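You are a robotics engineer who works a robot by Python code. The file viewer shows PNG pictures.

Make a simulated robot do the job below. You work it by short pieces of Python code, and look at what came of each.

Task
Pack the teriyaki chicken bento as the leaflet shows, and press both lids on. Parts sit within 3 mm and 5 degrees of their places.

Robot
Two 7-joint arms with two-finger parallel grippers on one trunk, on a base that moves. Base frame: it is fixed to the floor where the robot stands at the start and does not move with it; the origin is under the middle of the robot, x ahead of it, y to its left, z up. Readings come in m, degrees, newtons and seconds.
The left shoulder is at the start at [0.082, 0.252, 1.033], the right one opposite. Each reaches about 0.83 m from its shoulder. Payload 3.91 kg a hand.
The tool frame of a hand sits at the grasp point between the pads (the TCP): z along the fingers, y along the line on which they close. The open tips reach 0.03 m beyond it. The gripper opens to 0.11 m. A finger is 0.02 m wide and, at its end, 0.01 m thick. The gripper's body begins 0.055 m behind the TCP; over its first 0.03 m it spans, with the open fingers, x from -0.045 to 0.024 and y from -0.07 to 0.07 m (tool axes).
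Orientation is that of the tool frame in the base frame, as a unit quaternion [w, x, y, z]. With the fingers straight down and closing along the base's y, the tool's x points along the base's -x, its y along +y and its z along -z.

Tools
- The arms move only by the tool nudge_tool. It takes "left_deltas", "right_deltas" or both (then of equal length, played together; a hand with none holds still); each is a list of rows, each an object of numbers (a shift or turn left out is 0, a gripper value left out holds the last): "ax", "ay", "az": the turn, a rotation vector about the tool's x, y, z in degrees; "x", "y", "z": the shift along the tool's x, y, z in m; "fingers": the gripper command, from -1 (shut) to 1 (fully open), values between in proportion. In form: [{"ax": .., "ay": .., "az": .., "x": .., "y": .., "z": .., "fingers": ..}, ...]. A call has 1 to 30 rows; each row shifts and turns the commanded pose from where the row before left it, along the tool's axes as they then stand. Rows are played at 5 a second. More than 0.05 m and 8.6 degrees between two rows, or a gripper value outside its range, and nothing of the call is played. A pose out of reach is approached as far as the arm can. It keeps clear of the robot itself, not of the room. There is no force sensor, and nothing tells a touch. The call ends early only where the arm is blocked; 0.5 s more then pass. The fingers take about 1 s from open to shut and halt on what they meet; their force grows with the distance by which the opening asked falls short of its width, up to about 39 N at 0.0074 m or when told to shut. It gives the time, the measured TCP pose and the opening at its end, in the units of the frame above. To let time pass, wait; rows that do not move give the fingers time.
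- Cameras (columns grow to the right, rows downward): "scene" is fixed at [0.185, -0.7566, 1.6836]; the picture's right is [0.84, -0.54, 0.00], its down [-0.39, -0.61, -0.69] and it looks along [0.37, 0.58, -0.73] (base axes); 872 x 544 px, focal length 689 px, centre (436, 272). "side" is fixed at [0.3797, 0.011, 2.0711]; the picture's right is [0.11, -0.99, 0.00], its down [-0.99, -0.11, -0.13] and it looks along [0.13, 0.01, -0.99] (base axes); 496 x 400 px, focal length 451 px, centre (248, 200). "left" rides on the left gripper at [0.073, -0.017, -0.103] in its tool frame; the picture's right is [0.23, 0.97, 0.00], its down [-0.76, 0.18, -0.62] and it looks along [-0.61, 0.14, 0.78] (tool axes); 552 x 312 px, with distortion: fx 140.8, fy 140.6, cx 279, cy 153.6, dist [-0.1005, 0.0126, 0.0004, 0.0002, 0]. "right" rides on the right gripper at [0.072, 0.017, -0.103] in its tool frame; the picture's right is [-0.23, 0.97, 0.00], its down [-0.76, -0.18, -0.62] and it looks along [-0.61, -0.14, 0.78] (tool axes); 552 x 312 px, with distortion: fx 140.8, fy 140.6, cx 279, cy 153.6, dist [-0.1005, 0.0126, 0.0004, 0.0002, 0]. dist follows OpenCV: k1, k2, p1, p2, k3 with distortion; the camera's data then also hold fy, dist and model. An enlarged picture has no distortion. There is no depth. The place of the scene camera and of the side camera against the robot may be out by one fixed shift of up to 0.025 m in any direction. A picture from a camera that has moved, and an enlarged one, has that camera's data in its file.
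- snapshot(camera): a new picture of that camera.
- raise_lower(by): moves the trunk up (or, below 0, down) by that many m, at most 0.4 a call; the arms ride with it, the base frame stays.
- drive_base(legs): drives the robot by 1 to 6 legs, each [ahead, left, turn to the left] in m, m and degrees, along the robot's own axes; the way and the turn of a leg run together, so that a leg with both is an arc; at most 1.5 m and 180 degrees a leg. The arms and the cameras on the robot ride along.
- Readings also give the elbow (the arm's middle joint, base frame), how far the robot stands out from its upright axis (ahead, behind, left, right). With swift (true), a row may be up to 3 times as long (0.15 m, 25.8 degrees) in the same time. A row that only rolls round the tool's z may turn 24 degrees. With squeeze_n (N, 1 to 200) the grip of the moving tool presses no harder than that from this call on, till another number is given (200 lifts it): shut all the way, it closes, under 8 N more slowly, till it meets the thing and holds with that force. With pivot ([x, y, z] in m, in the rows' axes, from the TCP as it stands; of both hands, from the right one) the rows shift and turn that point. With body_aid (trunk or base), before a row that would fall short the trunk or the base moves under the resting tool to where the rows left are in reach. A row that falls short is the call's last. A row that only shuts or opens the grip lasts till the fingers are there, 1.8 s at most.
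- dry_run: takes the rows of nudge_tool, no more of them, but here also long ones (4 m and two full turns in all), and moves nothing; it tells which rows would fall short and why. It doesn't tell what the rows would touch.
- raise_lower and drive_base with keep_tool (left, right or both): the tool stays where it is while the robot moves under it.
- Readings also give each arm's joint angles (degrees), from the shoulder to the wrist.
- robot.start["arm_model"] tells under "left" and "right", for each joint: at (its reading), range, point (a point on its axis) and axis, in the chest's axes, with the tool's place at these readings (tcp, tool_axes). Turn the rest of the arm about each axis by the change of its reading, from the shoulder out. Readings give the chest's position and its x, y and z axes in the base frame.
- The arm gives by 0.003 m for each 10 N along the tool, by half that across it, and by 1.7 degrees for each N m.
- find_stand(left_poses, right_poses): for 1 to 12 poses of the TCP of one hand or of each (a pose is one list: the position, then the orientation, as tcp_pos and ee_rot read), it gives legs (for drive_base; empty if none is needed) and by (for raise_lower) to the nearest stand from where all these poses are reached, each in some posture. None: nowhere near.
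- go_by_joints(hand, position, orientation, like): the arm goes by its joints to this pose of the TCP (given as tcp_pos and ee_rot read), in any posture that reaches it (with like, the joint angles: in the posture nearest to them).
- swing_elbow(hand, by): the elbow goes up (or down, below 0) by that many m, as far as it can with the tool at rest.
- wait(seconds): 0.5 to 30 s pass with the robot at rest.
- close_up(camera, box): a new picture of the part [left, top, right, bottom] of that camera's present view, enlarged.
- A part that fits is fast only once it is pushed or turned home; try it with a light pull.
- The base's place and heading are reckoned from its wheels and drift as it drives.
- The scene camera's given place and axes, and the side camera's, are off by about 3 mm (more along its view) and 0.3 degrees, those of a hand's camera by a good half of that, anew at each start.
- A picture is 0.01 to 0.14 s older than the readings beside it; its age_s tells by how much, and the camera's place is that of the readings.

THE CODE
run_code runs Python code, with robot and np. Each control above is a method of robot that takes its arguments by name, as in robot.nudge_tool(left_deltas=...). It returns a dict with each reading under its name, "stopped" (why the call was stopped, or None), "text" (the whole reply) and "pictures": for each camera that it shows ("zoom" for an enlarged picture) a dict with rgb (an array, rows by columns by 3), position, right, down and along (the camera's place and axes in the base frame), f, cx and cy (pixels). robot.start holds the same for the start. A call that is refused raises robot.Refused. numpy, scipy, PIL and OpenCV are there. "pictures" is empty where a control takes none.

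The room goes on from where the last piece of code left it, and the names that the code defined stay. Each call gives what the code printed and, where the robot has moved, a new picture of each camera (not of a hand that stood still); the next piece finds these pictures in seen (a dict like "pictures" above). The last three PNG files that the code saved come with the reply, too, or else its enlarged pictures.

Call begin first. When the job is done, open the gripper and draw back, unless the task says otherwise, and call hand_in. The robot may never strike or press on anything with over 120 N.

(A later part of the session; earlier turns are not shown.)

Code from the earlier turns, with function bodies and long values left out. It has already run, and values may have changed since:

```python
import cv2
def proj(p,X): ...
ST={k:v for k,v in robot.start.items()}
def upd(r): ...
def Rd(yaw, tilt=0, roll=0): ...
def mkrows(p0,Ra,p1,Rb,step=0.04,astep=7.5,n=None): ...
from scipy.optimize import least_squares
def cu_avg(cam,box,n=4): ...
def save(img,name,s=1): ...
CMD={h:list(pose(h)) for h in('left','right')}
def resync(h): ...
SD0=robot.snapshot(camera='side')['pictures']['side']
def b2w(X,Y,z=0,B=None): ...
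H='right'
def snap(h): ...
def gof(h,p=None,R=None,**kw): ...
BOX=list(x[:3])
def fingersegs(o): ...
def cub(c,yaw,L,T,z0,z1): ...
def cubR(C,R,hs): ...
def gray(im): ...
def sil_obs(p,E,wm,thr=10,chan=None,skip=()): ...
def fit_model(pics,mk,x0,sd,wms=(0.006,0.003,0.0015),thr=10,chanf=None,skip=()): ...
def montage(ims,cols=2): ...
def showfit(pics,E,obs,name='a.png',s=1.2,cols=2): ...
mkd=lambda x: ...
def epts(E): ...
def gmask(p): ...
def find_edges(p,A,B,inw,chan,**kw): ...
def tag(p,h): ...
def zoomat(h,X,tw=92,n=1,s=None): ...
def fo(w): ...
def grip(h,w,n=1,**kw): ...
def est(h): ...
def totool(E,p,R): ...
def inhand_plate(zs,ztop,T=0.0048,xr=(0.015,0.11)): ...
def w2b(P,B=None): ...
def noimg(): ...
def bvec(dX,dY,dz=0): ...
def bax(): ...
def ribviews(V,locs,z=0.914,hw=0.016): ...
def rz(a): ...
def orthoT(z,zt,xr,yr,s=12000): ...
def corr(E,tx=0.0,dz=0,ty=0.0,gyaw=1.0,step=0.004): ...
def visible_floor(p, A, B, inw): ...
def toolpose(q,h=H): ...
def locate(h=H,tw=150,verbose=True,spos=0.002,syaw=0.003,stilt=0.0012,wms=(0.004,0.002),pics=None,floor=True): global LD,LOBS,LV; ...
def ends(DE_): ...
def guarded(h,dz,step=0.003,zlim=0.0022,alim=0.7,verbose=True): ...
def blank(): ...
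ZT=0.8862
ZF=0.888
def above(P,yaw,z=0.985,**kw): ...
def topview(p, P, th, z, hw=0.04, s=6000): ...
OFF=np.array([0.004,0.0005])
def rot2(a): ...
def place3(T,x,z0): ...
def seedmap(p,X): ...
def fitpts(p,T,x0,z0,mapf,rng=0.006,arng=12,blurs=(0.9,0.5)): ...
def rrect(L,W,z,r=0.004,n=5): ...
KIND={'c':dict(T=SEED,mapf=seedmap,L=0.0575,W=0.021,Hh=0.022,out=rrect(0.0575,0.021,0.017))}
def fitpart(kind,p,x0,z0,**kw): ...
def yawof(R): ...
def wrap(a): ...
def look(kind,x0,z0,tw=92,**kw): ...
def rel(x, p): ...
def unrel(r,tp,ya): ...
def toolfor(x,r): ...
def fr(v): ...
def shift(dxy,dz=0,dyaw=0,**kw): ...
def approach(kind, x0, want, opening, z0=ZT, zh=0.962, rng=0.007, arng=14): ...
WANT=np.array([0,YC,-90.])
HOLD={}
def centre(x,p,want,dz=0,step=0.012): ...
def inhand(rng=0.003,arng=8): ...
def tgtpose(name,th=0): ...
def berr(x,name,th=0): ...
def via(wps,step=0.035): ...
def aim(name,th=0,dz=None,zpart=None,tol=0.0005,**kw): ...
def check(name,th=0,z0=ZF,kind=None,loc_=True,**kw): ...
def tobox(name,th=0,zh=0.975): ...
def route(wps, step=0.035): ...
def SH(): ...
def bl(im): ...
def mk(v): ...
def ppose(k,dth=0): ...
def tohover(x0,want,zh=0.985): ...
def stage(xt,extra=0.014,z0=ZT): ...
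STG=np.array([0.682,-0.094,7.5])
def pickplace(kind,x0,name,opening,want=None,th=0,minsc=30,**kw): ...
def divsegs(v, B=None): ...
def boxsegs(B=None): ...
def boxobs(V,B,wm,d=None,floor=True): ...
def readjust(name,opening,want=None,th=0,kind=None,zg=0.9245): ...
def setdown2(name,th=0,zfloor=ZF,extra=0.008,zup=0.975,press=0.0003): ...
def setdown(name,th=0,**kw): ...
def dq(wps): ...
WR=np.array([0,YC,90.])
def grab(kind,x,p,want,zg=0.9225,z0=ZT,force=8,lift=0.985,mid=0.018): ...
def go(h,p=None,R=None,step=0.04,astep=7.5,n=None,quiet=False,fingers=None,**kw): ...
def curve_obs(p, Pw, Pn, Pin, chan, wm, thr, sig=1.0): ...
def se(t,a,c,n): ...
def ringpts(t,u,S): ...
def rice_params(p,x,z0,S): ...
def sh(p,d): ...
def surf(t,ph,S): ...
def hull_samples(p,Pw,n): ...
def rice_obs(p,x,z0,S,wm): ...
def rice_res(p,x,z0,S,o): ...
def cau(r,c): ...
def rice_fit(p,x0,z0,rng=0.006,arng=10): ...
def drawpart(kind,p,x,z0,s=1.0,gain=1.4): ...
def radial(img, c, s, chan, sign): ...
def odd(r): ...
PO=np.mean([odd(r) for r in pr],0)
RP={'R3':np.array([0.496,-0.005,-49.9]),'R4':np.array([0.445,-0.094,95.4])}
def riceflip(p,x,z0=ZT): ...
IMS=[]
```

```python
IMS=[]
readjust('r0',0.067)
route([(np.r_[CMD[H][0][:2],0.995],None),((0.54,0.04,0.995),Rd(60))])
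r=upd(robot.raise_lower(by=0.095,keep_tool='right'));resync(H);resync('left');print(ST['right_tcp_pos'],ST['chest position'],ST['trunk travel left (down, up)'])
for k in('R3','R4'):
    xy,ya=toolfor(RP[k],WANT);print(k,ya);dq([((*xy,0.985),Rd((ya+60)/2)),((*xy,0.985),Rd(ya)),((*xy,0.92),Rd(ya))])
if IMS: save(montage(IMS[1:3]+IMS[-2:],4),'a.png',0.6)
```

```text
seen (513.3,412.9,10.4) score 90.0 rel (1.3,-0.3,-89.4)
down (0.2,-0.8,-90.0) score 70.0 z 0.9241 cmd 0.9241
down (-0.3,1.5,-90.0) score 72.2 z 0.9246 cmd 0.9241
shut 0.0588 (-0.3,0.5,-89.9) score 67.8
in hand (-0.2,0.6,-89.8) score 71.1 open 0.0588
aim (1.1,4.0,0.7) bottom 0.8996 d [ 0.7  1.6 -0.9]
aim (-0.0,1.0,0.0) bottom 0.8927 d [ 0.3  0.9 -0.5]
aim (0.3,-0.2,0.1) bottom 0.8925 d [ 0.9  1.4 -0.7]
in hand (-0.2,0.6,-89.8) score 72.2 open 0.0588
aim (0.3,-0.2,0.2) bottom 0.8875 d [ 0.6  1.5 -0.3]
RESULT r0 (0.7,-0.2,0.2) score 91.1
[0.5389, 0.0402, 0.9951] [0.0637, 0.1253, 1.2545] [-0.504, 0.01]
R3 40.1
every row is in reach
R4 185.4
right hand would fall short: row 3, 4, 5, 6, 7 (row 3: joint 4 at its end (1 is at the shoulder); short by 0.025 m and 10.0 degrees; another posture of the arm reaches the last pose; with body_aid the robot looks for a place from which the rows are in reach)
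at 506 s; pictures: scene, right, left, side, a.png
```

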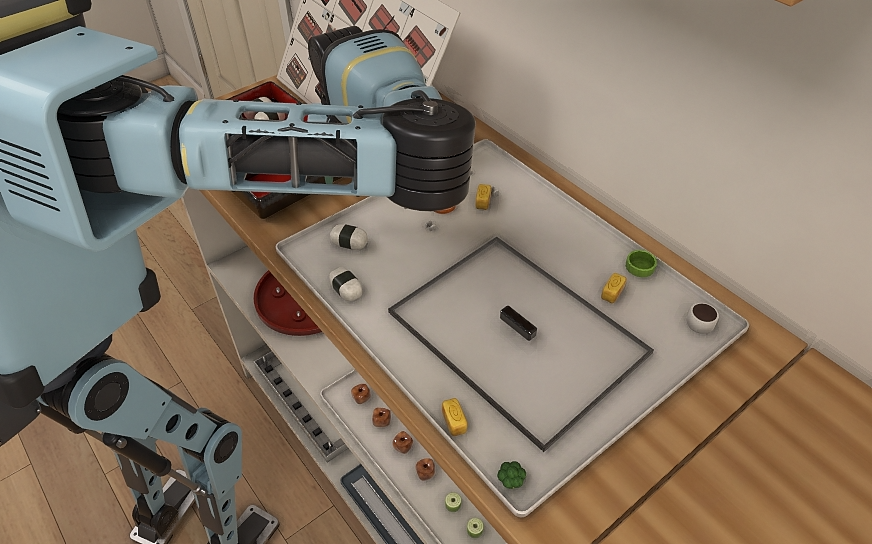

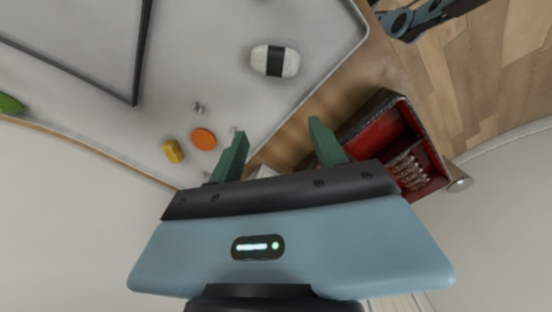

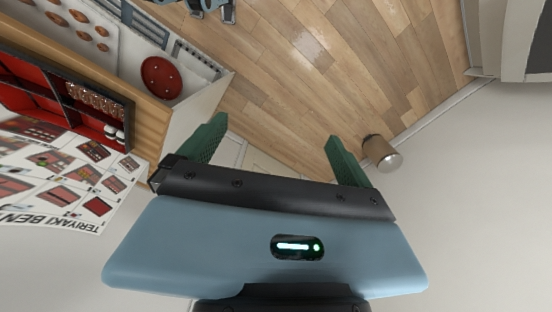

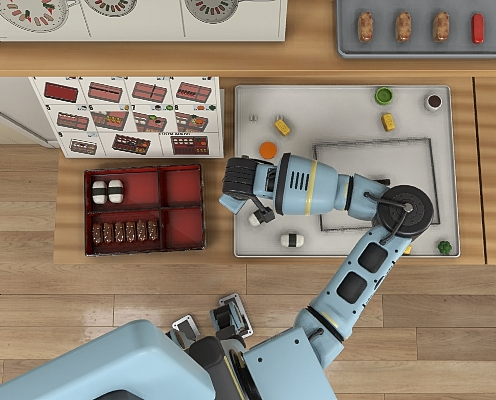

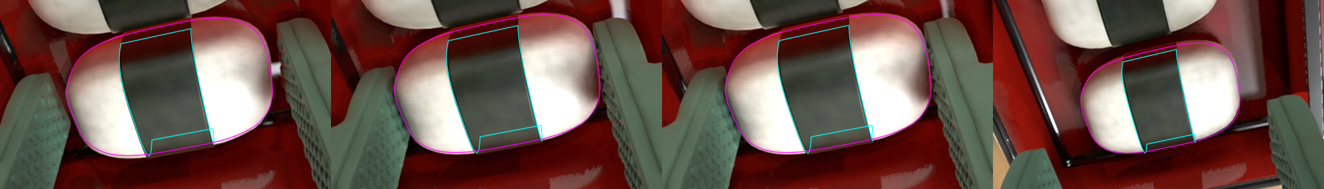

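```python
def sidefit(name,kind=None,z0=ZF):
    x0=tgtpose(name);c=proj(SD0,np.r_[x0[:2]-[-0.0006,0.0024],0.919]);z=cu_avg('side',[c[0]-20,c[1]-16,c[0]+20,c[1]+16],2)
    z['position']=z['position']+[-0.0006,0.0024,-0.017]
    xx,sc=fitpart(kind or name[0],z,x0,z0);return xx,sc,z
for k in('r0','r1'):
    xx,sc,z=sidefit(k);print(k,fr(berr(xx,k)),sc,riceflip(z,xx,ZF))
IMS=[]
pickplace('r',RP['R3'],'r2',0.070,minsc=40)
if IMS: save(montage(IMS[1:3]+IMS[-2:],4),'a.png',0.6)
```

```text
r0 (1.0,-2.9,0.6) 94.44444444444444 (np.float64(-0.12), np.float64(0.33))
r1 (-0.7,-2.6,0.3) 92.22222222222223 (np.float64(-0.07), np.float64(0.29))
seen (495.8,-5.8,-50.2) score 90.0 rel (1.3,1.2,-90.4)
down (0.2,-0.8,-90.2) score 72.2 z 0.9223 cmd 0.9228
down (-0.8,1.3,-90.3) score 77.8 z 0.9228 cmd 0.9228
shut 0.0592 (-1.0,0.9,-90.3) score 66.7
in hand (-1.3,0.8,-90.7) score 54.4 open 0.0592
in hand (-0.8,0.8,-90.0) score 71.1 open 0.0592
aim (-1.1,-1.2,0.7) bottom 0.9376 d [ 0.3  0.6 -0.5]
aim (1.4,-0.7,0.3) bottom 0.9297 d [0.2 0.6 0.1]
aim (2.4,0.2,0.3) bottom 0.8911 d [ 1.1  0.3 -0.2]
aim (0.9,0.5,0.3) bottom 0.8912 d [ 0.1  0.3 -0.3]
aim (-1.2,0.0,0.2) bottom 0.8909 d [ 0.9  1.2 -0.4]
aim (-0.3,-0.4,0.3) bottom 0.8906 d [ 0.3  0.6 -0.1]
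in hand (-0.9,0.8,-90.1) score 77.8 open 0.0592
aim (-0.7,-0.2,0.2) bottom 0.8883 d [0.9 1.  0.2]
RESULT r2 (-1.1,0.1,0.0) score 90.0
at 525 s; pictures: scene, right, side, a.png
```

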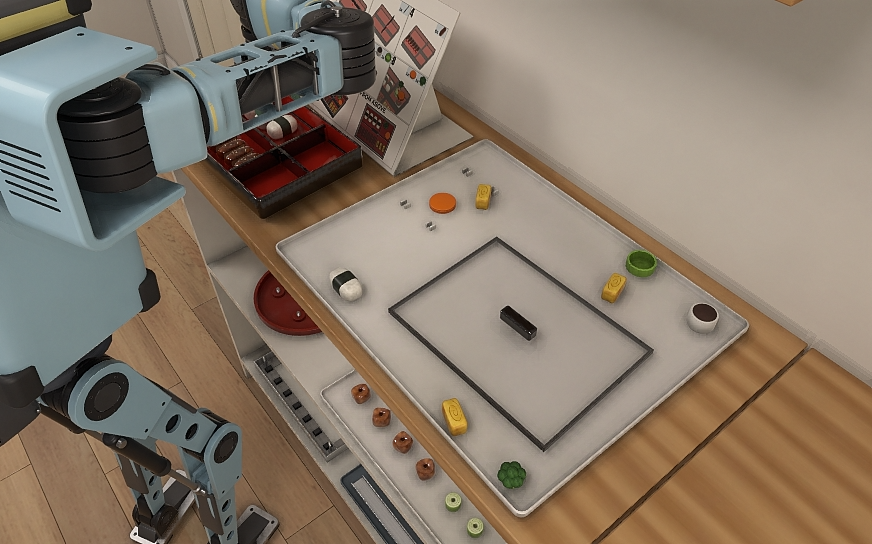

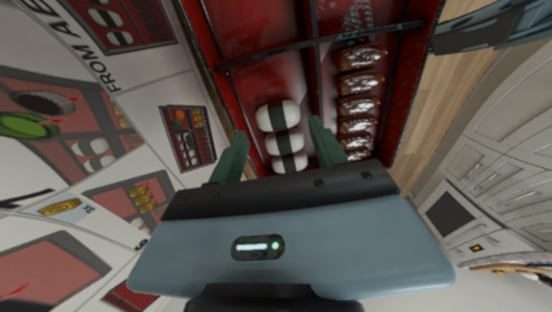

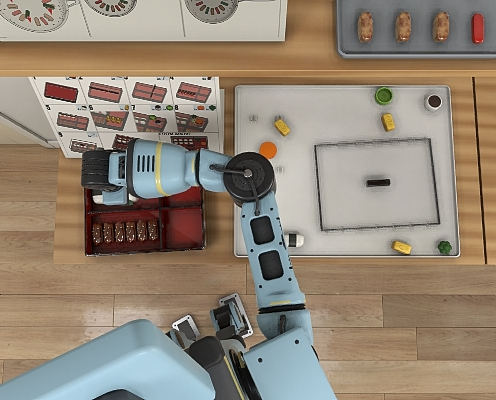

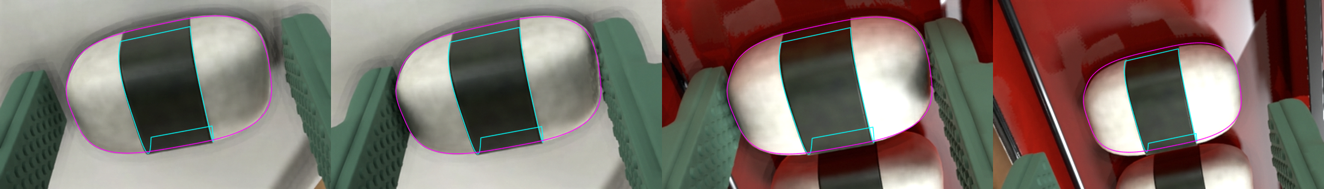

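```python
route([(np.r_[CMD[H][0][:2],0.995],None),((0.54,0.04,0.995),None),((0.54,-0.09,0.98),Rd(185.4))])
xy,ya=toolfor(RP['R4'],WANT)
for zh in(0.962,0.952):
    dq([((0.52,-0.09,zh),Rd(ya)),((*xy,zh),Rd(ya)),((*xy,0.92),Rd(ya))])
print(ST['right_joint angles'],SH());blank()
```

```text
right hand would fall short: row 2 (row 2: joint 4 at its end (1 is at the shoulder); short by 0.006 m and 0.0 degrees; another posture of the arm reaches the last pose; with body_aid the robot looks for a place from which the rows are in reach)
every row is in reach
[89.0, 93.1, -96.2, 127.7, 80.2, -76.6, -117.8] [ 0.2144 -0.0778  1.2509]
at 529 s; pictures: scene, right, side
```

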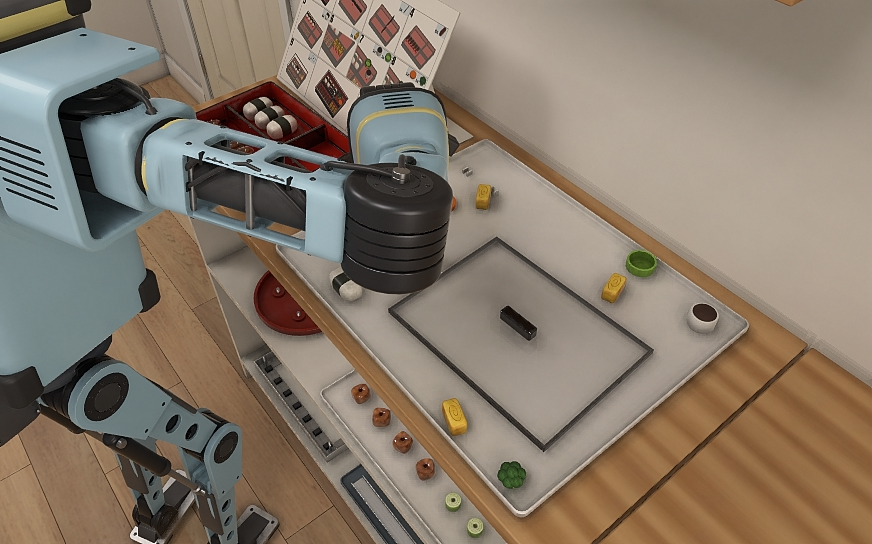

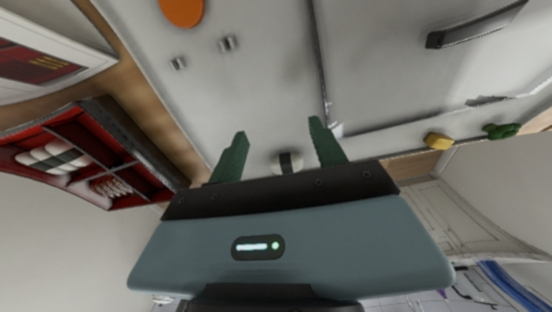

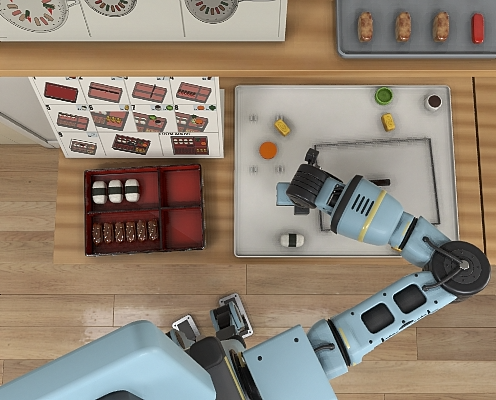

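```python
IMS=[]
gof(H,(0.50,-0.09,0.950),Rd(ya),fingers=fo(0.074),step=0.03,quiet=True)
xc,rc,pc_=approach('r',RP['R4'],WANT,0.072,zh=0.948)
if grab('r',xc,pc_,WANT,lift=0.945) and abs(HOLD['open']-0.059)<0.003:
    gof(H,(0.52,-0.085,0.958),step=0.03,quiet=True);gof(H,(0.54,-0.06,0.99),step=0.03,quiet=True)
    if tobox('r3') and setdown('r3'): check('r3')
if IMS: save(montage(IMS[1:3]+IMS[-2:],4),'a.png',0.6)
```

```text
seen (445.1,-95.0,94.9) score 91.1 rel (-2.0,-0.0,-90.3)
down (0.5,2.2,-89.8) score 78.9 z 0.9198 cmd 0.9231
shut 0.0591 (-0.0,0.9,-89.4) score 71.1
in hand (-0.2,0.9,-89.7) score 65.6 open 0.0591
in hand (-0.3,0.9,-89.6) score 67.8 open 0.0591
aim (0.4,0.6,0.1) bottom 0.9412 d [ 0.9 -0.1  0.2]
aim (-0.7,-0.2,0.1) bottom 0.9290 d [0.  0.6 0.7]
aim (-1.5,-1.4,0.1) bottom 0.8898 d [0.1 0.7 0.5]
aim (-1.0,-0.4,0.1) bottom 0.8905 d [ 1.2  0.2 -0.6]
aim (-0.4,0.1,0.1) bottom 0.8907 d [-0.1  0.5  0.4]
in hand (-0.2,0.9,-89.3) score 70.0 open 0.0591
aim (0.5,-0.6,0.3) bottom 0.8892 d [ 0.6  1.  -0.8]
RESULT r3 (0.1,-0.3,0.1) score 80.0
at 549 s; pictures: scene, right, side, a.png
```

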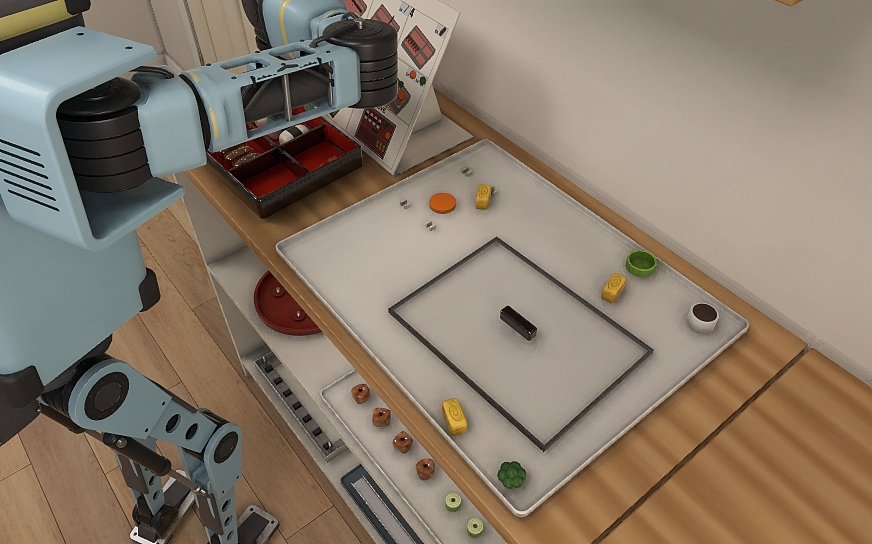

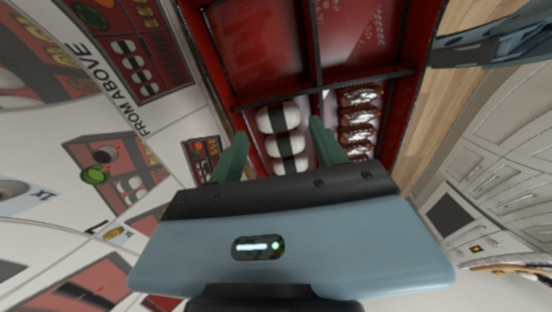

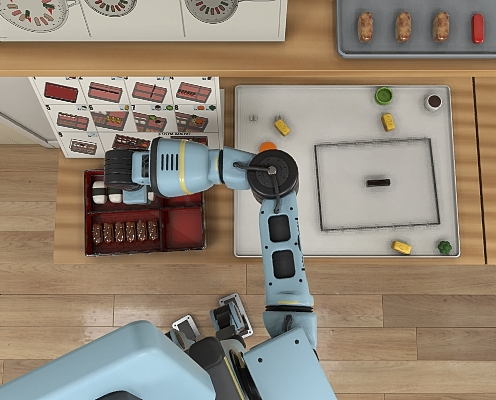

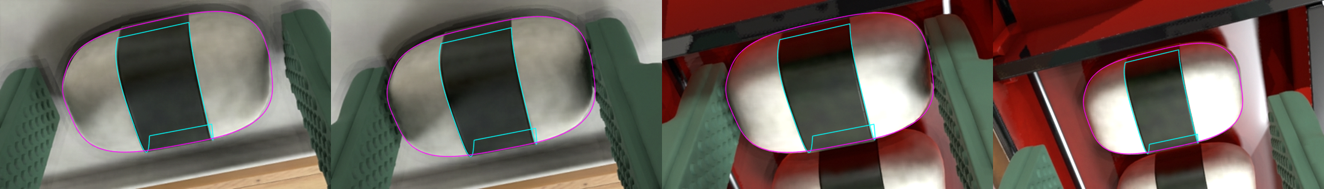

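```python
ims=[]
for k in range(4):
    x0=tgtpose(f'r{k}');above(x0,BOX[2]+90,1.0,quiet=True) if k<3 else above(x0,BOX[2]+90,1.0,quiet=True)
    p=zoomat(H,np.r_[x0[:2],0.9],110,4);xx,sc=rice_fit(p,x0,ZF);print(k,sc,riceflip(p,xx,ZF))
    im=topview(p,xx[:2],xx[2],ZF+0.024,hw=0.034,s=6000)[:,90:-90].astype(float).mean(2);m=np.median(im[im>100])
    ims.append(np.repeat(np.clip((im-m)*5+170,0,255)[...,None],3,2).astype(np.uint8))
save(montage(ims,4),'a.png')
route([((0.53,0.04,0.995),None),((0.62,-0.04,0.99),Rd(100))])
r=upd(robot.raise_lower(by=-0.10,keep_tool='right'));resync(H);resync('left');print(ST['right_tcp_pos'],ST['chest position'])
P=ppose('T1')[:2]
above(P,131,0.975,quiet=True);za=zoomat(H,(*P,0.9),92,3)
gof(H,(*P,0.965),Rd(131),quiet=True);zb=zoomat(H,(*P,0.9),92,3)
gof(H,(*P,0.965),Rd(41),quiet=True);zc=zoomat(H,(*P,0.9),92,3)
gof(H,(*P,0.965),Rd(-49),quiet=True);zd=zoomat(H,(*P,0.9),92,3)
save(montage([za['rgb'],zb['rgb'],zc['rgb'],zd['rgb']],2),'b.png',1.1)
save(montage([topview(z,P,221,0.911,hw=0.03) for z in(za,zb,zc,zd)],4),'c.png')
```

```text
SHORT: ['right hand out of reach, approached as far as the arm can: row 6 (row 6: the arm is stretched; short by 0.012 m and 0.0 degrees)']
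!! right at [0.5183 0.4808 1.002 ] err [ -0.7 -10.1   2. ] ang [ 0.1  0.2 -0.1] open 0.067 q [ 93 -18 -89  24  85 -86 -26]
0 95.55555555555556 (np.float64(0.81), np.float64(0.14))
1 95.55555555555556 (np.float64(0.7), np.float64(0.2))
2 98.88888888888889 (np.float64(0.62), np.float64(0.19))
3 97.77777777777777 (np.float64(0.41), np.float64(0.16))
[0.621, -0.0409, 0.9922] [0.1076, 0.1529, 1.1527]
at 568 s; pictures: scene, right, left, side, a.png, b.png, c.png
```

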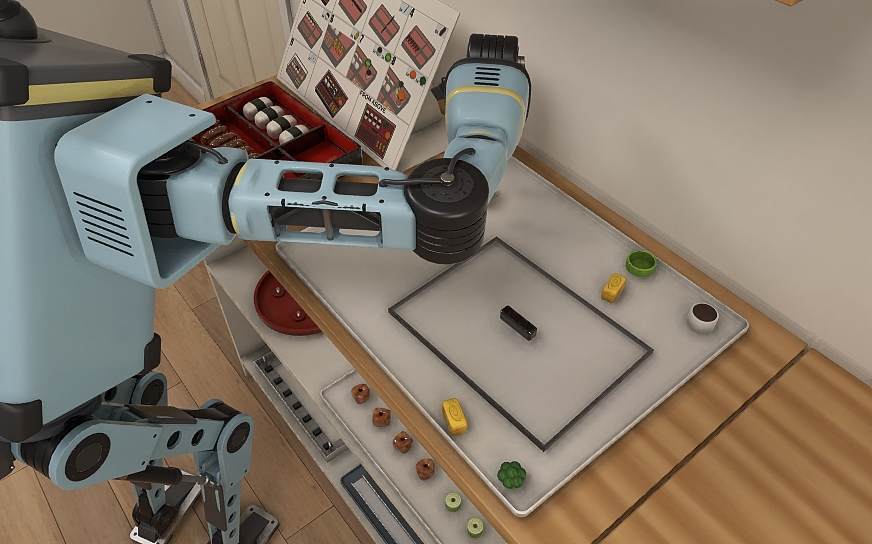

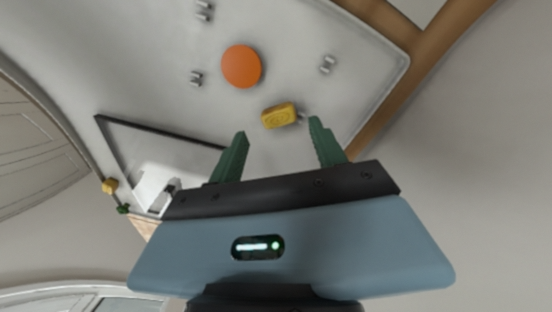

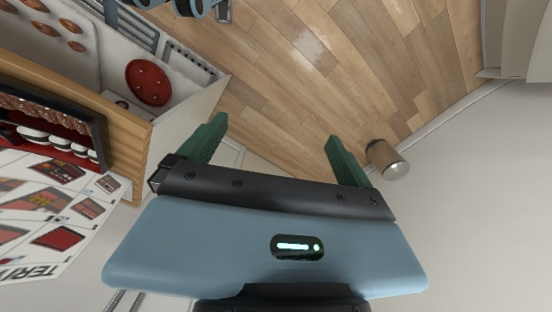

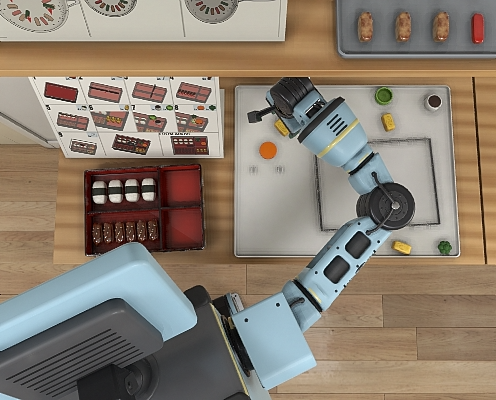

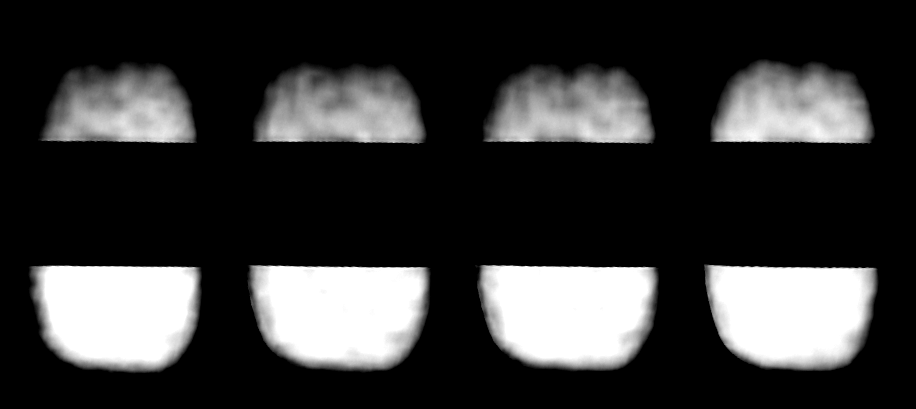

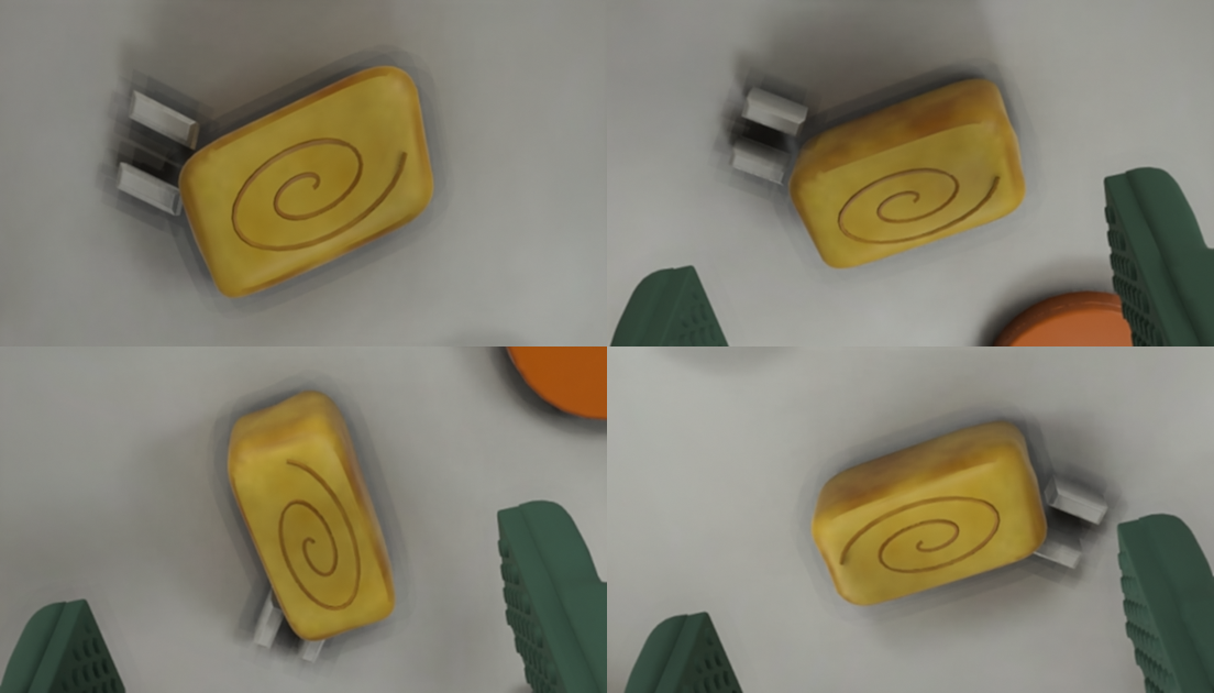

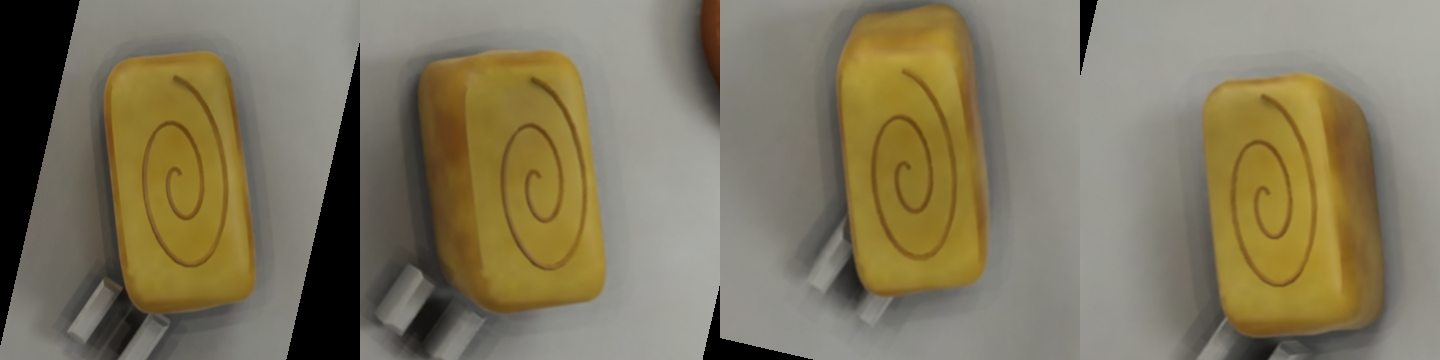

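```python
def blob_obs(p,Gf,x,z0,S,wm,chf,thr=12,n=80):
    G=Gf(S);Gw=place3(G,x,z0);i,j,k=hull_samples(p,Gw,n)
    ok,e,nn,sc=curve_obs(p,Gw[i],Gw[i]+(Gw[j]-Gw[k])*0.1,np.tile(Gw.mean(0),(len(i),1)),chf(p['rgb']),wm,thr)
    return i[ok],e[ok],nn[ok],sc,len(i)
def blob_res(p,G,x,z0,o):
    i,e,nn,sc,_=o;return ((proj(p,place3(G[i],x,z0)).reshape(-1,2)-e)*nn).sum(1)/sc
def blob_model(views,Gf,x0,S0,sS,chf,z0=ZT,wms=(0.005,0.003,0.0015,0.001),thr=12,lockyaw=False):
    nv=len(views);ns=len(S0);v=np.r_[x0,S0,np.zeros(3*nv)];sS=np.array(sS)
    for wm in wms:
        dd=v[3+ns:].reshape(nv,3);obs=[blob_obs(sh(p,d),Gf,v[:3],z0,v[3:3+ns],wm,chf,thr) for p,d in zip(views,dd)]
        def f(v):
            d=v[3+ns:].reshape(nv,3);G=Gf(v[3:3+ns])
            return np.r_[cau(np.concatenate([blob_res(sh(p,d[i]),G,v[:3],z0,o) for i,(p,o) in enumerate(zip(views,obs))]),max(wm/4,0.0005)),(d*[1,1,2.5]).ravel(),(v[3:3+ns]-S0)/sS*0.001,(v[2]-x0[2])*(1e-2 if lockyaw else 0)]
        v=least_squares(f,v,x_scale=np.r_[1e-3,1e-3,2,sS*0.3,[1e-3]*(3*nv)]).x
    print(v[:3],v[3:3+ns],'med',np.median(np.abs(f(v)))*1000,np.round(v[3+ns:]*1000,1));return v[:3],v[3:3+ns]
def mkblobfit(Gf,S,chf,thr=12,lockyaw=False):
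    G=Gf(S)
    def fit(p,x0,z0,rng=0.006,arng=10):
        x=np.array(x0,float)
        for wm in(max(rng,0.003),0.003,0.0015):
            o=blob_obs(p,lambda _:G,x,z0,None,wm,chf,thr)
            x=least_squares(lambda v:np.r_[cau(blob_res(p,G,v,z0,o),max(wm/6,0.0004)),(v-x0)*[.01,.01,1e-2 if lockyaw else 1e-5]],x,x_scale=[1e-3,1e-3,2]).x
        return x,100*(np.abs(blob_res(p,G,x,z0,o))<0.0006).sum()/o[4]
    return fit
def rboxpts(S):
    L,W,Hh,r=S;pts=[]
    t,ph=[a.ravel() for a in np.meshgrid(np.linspace(0,2*np.pi,48,endpoint=False)+.01,np.linspace(-np.pi/2+.01,np.pi/2-.01,16))]
    nrm=np.c_[np.cos(t)*np.cos(ph),np.sin(t)*np.cos(ph),np.sin(ph)];h=np.array([L/2-r,W/2-r,Hh/2-r]);pts=[np.sign(nrm)*h+nrm*r]
    for ax in range(3):
        a=np.linspace(0,2*np.pi,32,endpoint=False)+.01;j,k=(ax+1)%3,(ax+2)%3
        for u in np.linspace(-1,1,(17,9,9)[ax])[1:-1]:
            q=np.zeros((32,3));q[:,ax]=u*h[ax];bul=r+0.00015*(1-u*u);q[:,j]=np.sign(np.cos(a))*h[j]+bul*np.cos(a);q[:,k]=np.sign(np.sin(a))*h[k]+bul*np.sin(a);pts.append(q)
    return np.vstack(pts)+[0,0,Hh/2]
def yel(im): im=im.astype(np.float32);return np.minimum(im[...,0],im[...,1]*1.3)-im[...,2]*1.15
views=[za,zb,zc,zd]
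xt,TS=blob_model(views,rboxpts,np.r_[P,225.],np.array([0.044,0.023,0.023,0.004]),[.003,.003,.003,.002],yel)
KIND['t']=dict(fit=mkblobfit(rboxpts,TS,yel),L=TS[0],W=TS[1],Hh=TS[2],out=np.array([[0,0,TS[2]],[0.018,0,TS[2]],[0.018,0,TS[2]],[0.018,0,TS[2]]]),body=rboxpts(TS))
ims=[]
for p in views:
    xx,sc=fitpart('t',p,np.r_[P,221],ZT);print(fr(xx),sc);ims.append(drawpart('t',p,xx,ZT))
save(montage(ims),'a.png',0.8)
```

```text
[  0.7385  -0.039  227.5469] [0.044  0.023  0.0242 0.0055] med 0.1477850869157531 [ 0.1  0.9  0.  -0.2  0.7 -0.   1.6  0.4  0.2 -1.5 -2.   0. ]
(738.4,-39.9,227.7) 92.42424242424242
(738.7,-39.6,228.4) 100.0
(736.8,-39.5,226.8) 98.57142857142857
(740.1,-36.9,227.1) 100.0
at 568 s; pictures: a.png
```

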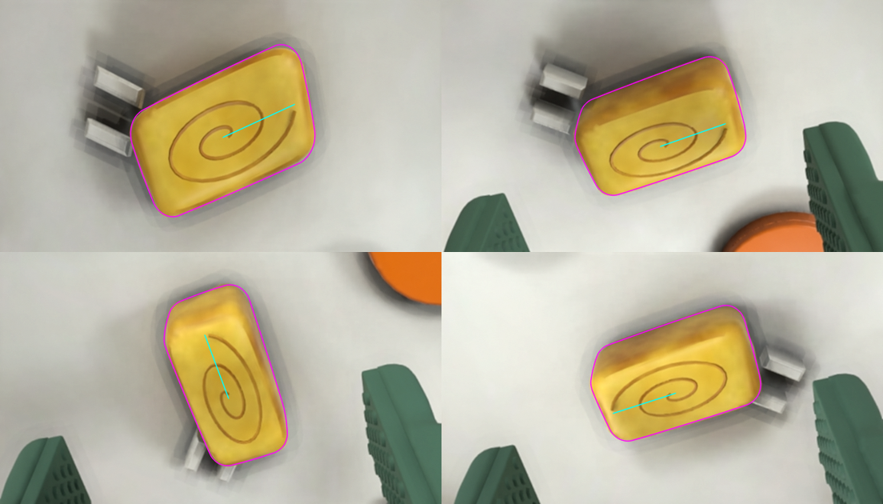

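```python
def inhand(rng=0.003,arng=8):
    s=snap(H);tp,tR=toolpose(s);x0=unrel(HOLD['r'],tp,yawof(tR))
    x,sc,p=look(HOLD['kind'],x0,tp[2]-HOLD['dz'],rng=rng,arng=arng);r=rel(x,p)
    keep=sc>=0.75*HOLD.get('sc',0) or HOLD.get('new',False)
    print('in hand',fr(r),'score %.1f'%sc,'open',ST[H+'_opening'],'' if keep else '(ignored)')
    if keep: HOLD['r']=r;HOLD['sc']=sc
    return r
_grab=grab
def grab(*a,**k): HOLD['sc']=0;return _grab(*a,**k)
IMS=[]
pickplace('t',xt,'t0',0.056,minsc=40,zg=0.927)
if IMS: save(montage(IMS,4),'a.png',0.6)
```

```text
seen (739.5,-38.1,227.2) score 100.0 rel (1.4,2.9,-90.3)
down (-0.1,-0.6,-89.9) score 98.5 z 0.9262 cmd 0.9276
shut 0.0448 (-0.1,1.0,-89.8) score 66.2
in hand (-0.3,1.0,-89.8) score 66.2 open 0.0448 
in hand (-0.3,1.0,-89.6) score 64.7 open 0.0448 
aim (-1.4,0.0,0.1) bottom 0.9346 d [-0.5  0.5 -0.6]
aim (1.7,1.4,0.1) bottom 0.8925 d [ 1.   0.9 -0.3]
aim (-0.0,-0.2,0.1) bottom 0.8925 d [ 0.1  0.3 -1.1]
in hand (-0.4,1.0,-89.8) score 64.7 open 0.0448 
aim (-0.5,0.9,-0.1) bottom 0.8878 d [-0.   0.7  0. ]
in hand (-0.4,1.0,-89.8) score 64.7 open 0.0448 
aim (-0.5,-0.0,-0.1) bottom 0.8879 d [ 0.5  0.7 -0.5]
RESULT t0 (-0.3,-0.0,-0.1) score 98.5
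at 589 s; pictures: scene, right, side, a.png
```

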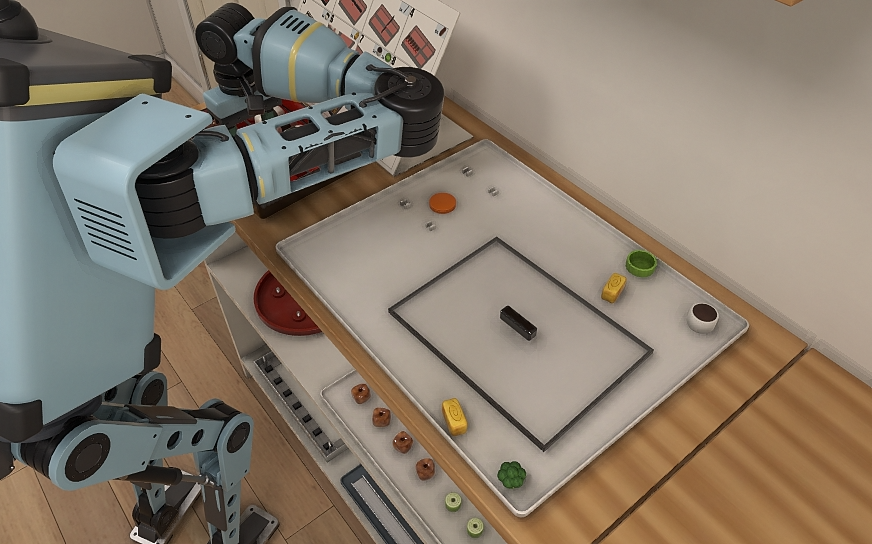

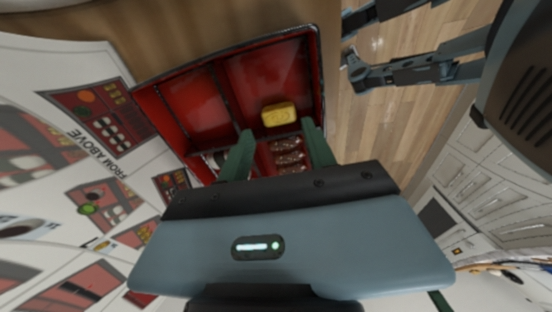

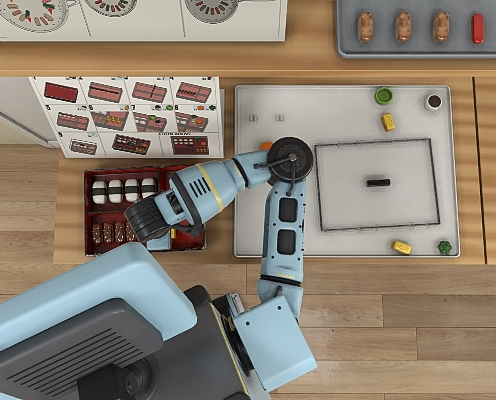

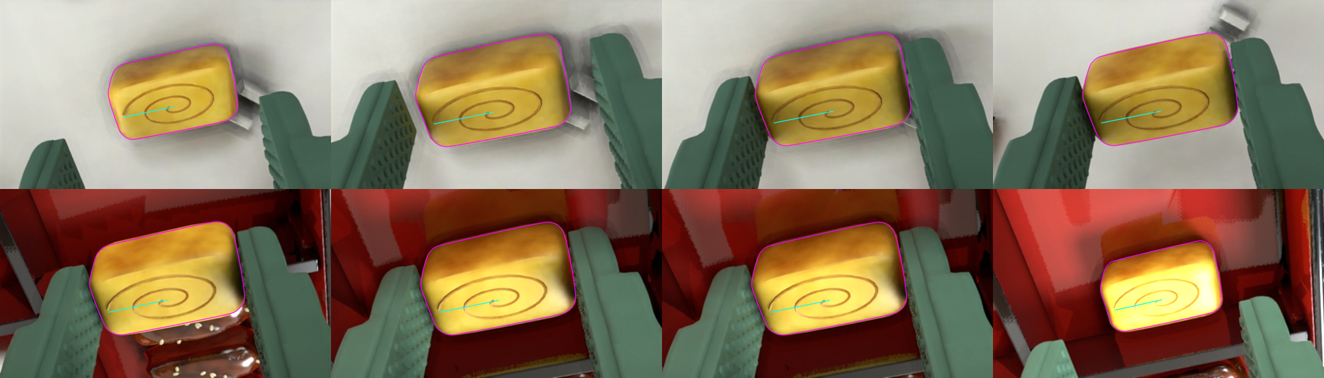

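```python
IMS=[]
pickplace('t',ppose('T2',183),'t1',0.055,minsc=40,zg=0.925)
if IMS: save(montage(IMS[:3]+IMS[-1:],4),'a.png',0.6)
```

```text
ROUTE: right hand would fall short: row 7, 8, 9, 10 (row 7: joint 7 at its end (1 is at the shoulder); short by 0.019 m and 5.0 degrees; another posture of the arm reaches the last pose; with body_aid the robot looks for a place from which the rows are in reach)
at 589 s; pictures: scene, side
```

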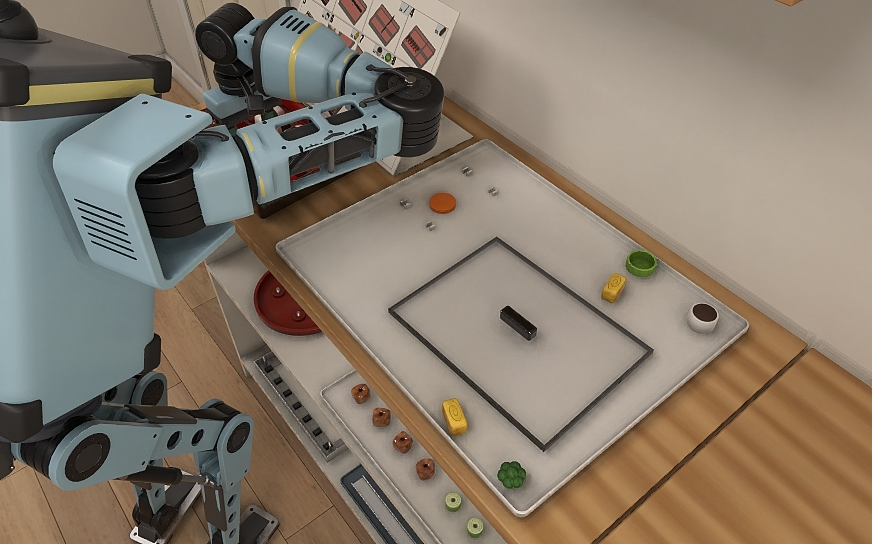

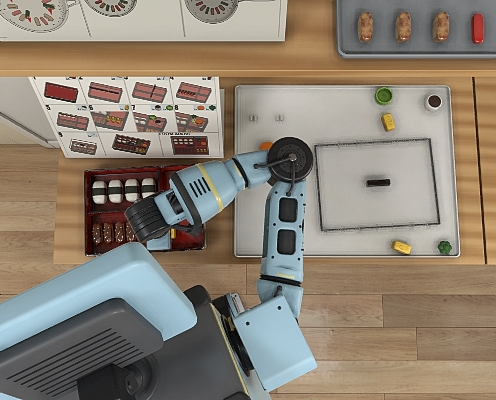

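```python
def route(wps,step=0.035):
    ya0=yawof(CMD[H][1]);ya1=yawof(wps[-1][1]);q7=ST[H+'_joint angles'][6];sh_=SH();p0=CMD[H][0]
    az=lambda P:np.degrees(np.arctan2(P[1]-sh_[1],P[0]-sh_[0]))
    L=np.cumsum([np.linalg.norm((np.array(b[0])-np.array(a[0]))[:2]) for a,b in zip([(p0,)]+wps[:-1],wps)])
    d0=wrap(ya1-ya0);est7=lambda d:q7-d+0.95*wrap(az(wps[-1][0])-az(p0))
    for d in sorted([d0,d0+360,d0-360],key=lambda d:abs(est7(d)))[:2]:
        fr_=L/L[-1] if L[-1]>0.005 else np.ones(len(L))
        full=[];ya=ya0;p=p0
        for (P,R),f in zip(wps,fr_):
            P=np.array(P,float);y1=ya0+d*f;n=int(abs(y1-ya)//120)+1
            for i in range(1,n+1): full.append((p+(P-p)*i/n,Rd(ya+(y1-ya)*i/n)))
            p,ya=P,y1
        pp,R=CMD[H];rows=[]
        for P,R1 in full: rows+=mkrows(pp,R,P,R1,0.1,25);pp,R=P,R1
        t=robot.dry_run(right_deltas=rows[:30])['text']
        if t.startswith('every'): return via(full,step)
        print('ROUTE %.0f:'%d,t[:150])
    return False
IMS=[]
pickplace('t',ppose('T2',183),'t1',0.055,minsc=40,zg=0.925)
if IMS: save(montage(IMS[:3]+IMS[-1:],4),'a.png',0.6)
```

```text
seen (785.7,-315.7,-156.8) score 100.0 rel (-0.4,2.6,-88.7)
down (2.1,1.5,-90.2) score 90.0 z 0.9243 cmd 0.9246
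down (0.2,0.3,-90.2) score 95.7 z 0.9239 cmd 0.9246
shut 0.0451 (-0.4,1.3,-90.2) score 63.4
in hand (-0.4,1.3,-90.3) score 64.8 open 0.0451 
in hand (-0.4,1.0,-89.8) score 65.2 open 0.0451 
aim (-2.3,1.3,0.2) bottom 0.9363 d [ 0.1  1.7 -0.8]
aim (0.7,-0.2,0.2) bottom 0.9306 d [ 0.6  0.3 -0.4]
aim (0.3,-0.8,0.2) bottom 0.8923 d [-0.4  0.9 -0.1]
aim (1.5,-0.6,0.3) bottom 0.8936 d [-0.3  1.3  0.2]
aim (0.1,-0.8,0.3) bottom 0.8933 d [ 0.2  0.7 -0.5]
aim (0.1,0.8,0.3) bottom 0.8934 d [ 0.   0.8 -1.5]
in hand (-0.7,1.1,-90.3) score 37.7 open 0.0451 (ignored)
aim (0.8,-0.3,0.3) bottom 0.8897 d [0.4 0.8 0.2]
in hand (-0.8,1.0,-90.2) score 36.2 open 0.0451 (ignored)
aim (-0.1,-0.5,0.3) bottom 0.8890 d [-0.3  0.9  0.6]
RESULT t1 (-1.1,0.8,0.3) score 87.7
at 616 s; pictures: scene, right, side, a.png
```

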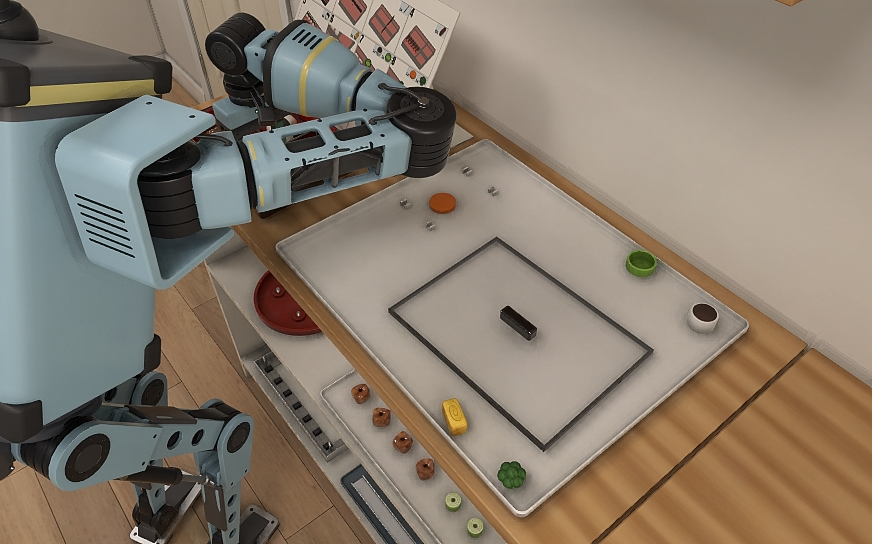

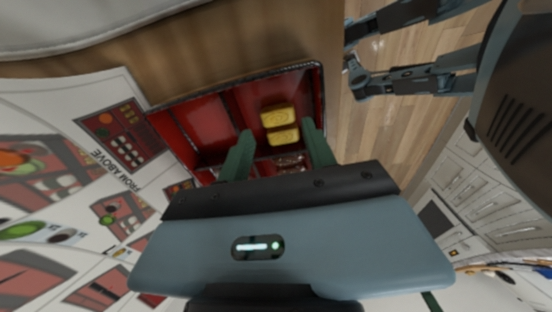

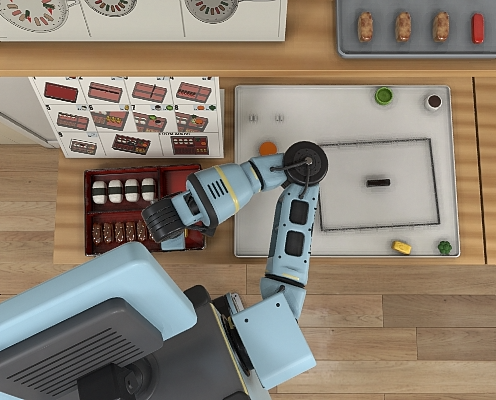

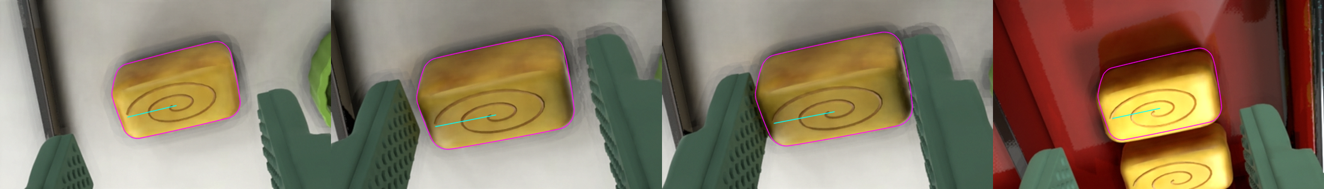

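```python
IMS=[];t3=ppose('T3',0)
route([(np.r_[CMD[H][0][:2],0.995],None),((0.54,0.04,0.995),None),((0.56,-0.22,0.995),Rd(20))])
if tohover(t3,WR):
    xc,rc,pc_=approach('t',t3,WR,0.055)
    if grab('t',xc,pc_,WR,zg=0.9285) and abs(HOLD['open']-0.045)<0.003 and stage(STG):
        pickplace('t',STG,'t2',0.058,minsc=40,zg=0.925)
if IMS: save(montage(IMS[:3]+IMS[-5:],4),'a.png',0.6)
```

```text
seen (458.0,-373.7,77.1) score 92.2 rel (1.3,-0.1,89.4)
down (1.1,0.4,89.9) score 70.1 z 0.9277 cmd 0.9283
shut 0.0446 (0.8,0.9,90.0) score 50.7
in hand (0.9,0.7,89.9) score 68.7 open 0.0446 
in hand (0.8,0.9,89.8) score 67.6 open 0.0446 
seen (680.4,-94.8,6.3) score 100.0 rel (0.0,2.9,-91.0)
down (-0.5,1.0,-90.2) score 98.6 z 0.9257 cmd 0.9248
shut 0.0449 (-0.1,1.2,-90.3) score 66.2
in hand (0.2,1.4,-90.2) score 54.3 open 0.0449 
in hand (0.0,1.3,-90.5) score 64.3 open 0.0449 
aim (0.8,1.1,-0.2) bottom 0.9363 d [-0.1  0.1 -0.4]
aim (-1.7,-1.1,-0.2) bottom 0.9284 d [-0.7 -0.7 -0.3]
aim (0.1,-0.4,-0.1) bottom 0.8919 d [-0.6 -0.6 -0.6]
in hand (-0.3,1.3,-90.4) score 31.4 open 0.0449 (ignored)
aim (-0.6,-1.0,0.0) bottom 0.8894 d [-0.1 -0.  -0.3]
in hand (-0.3,1.6,-90.3) score 29.6 open 0.0449 (ignored)
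aim (-0.3,0.5,0.0) bottom 0.8894 d [-0.2  0.   0.3]
RESULT t2 (-2.4,1.3,-0.8) score 74.2
at 658 s; pictures: scene, right, side, a.png
```

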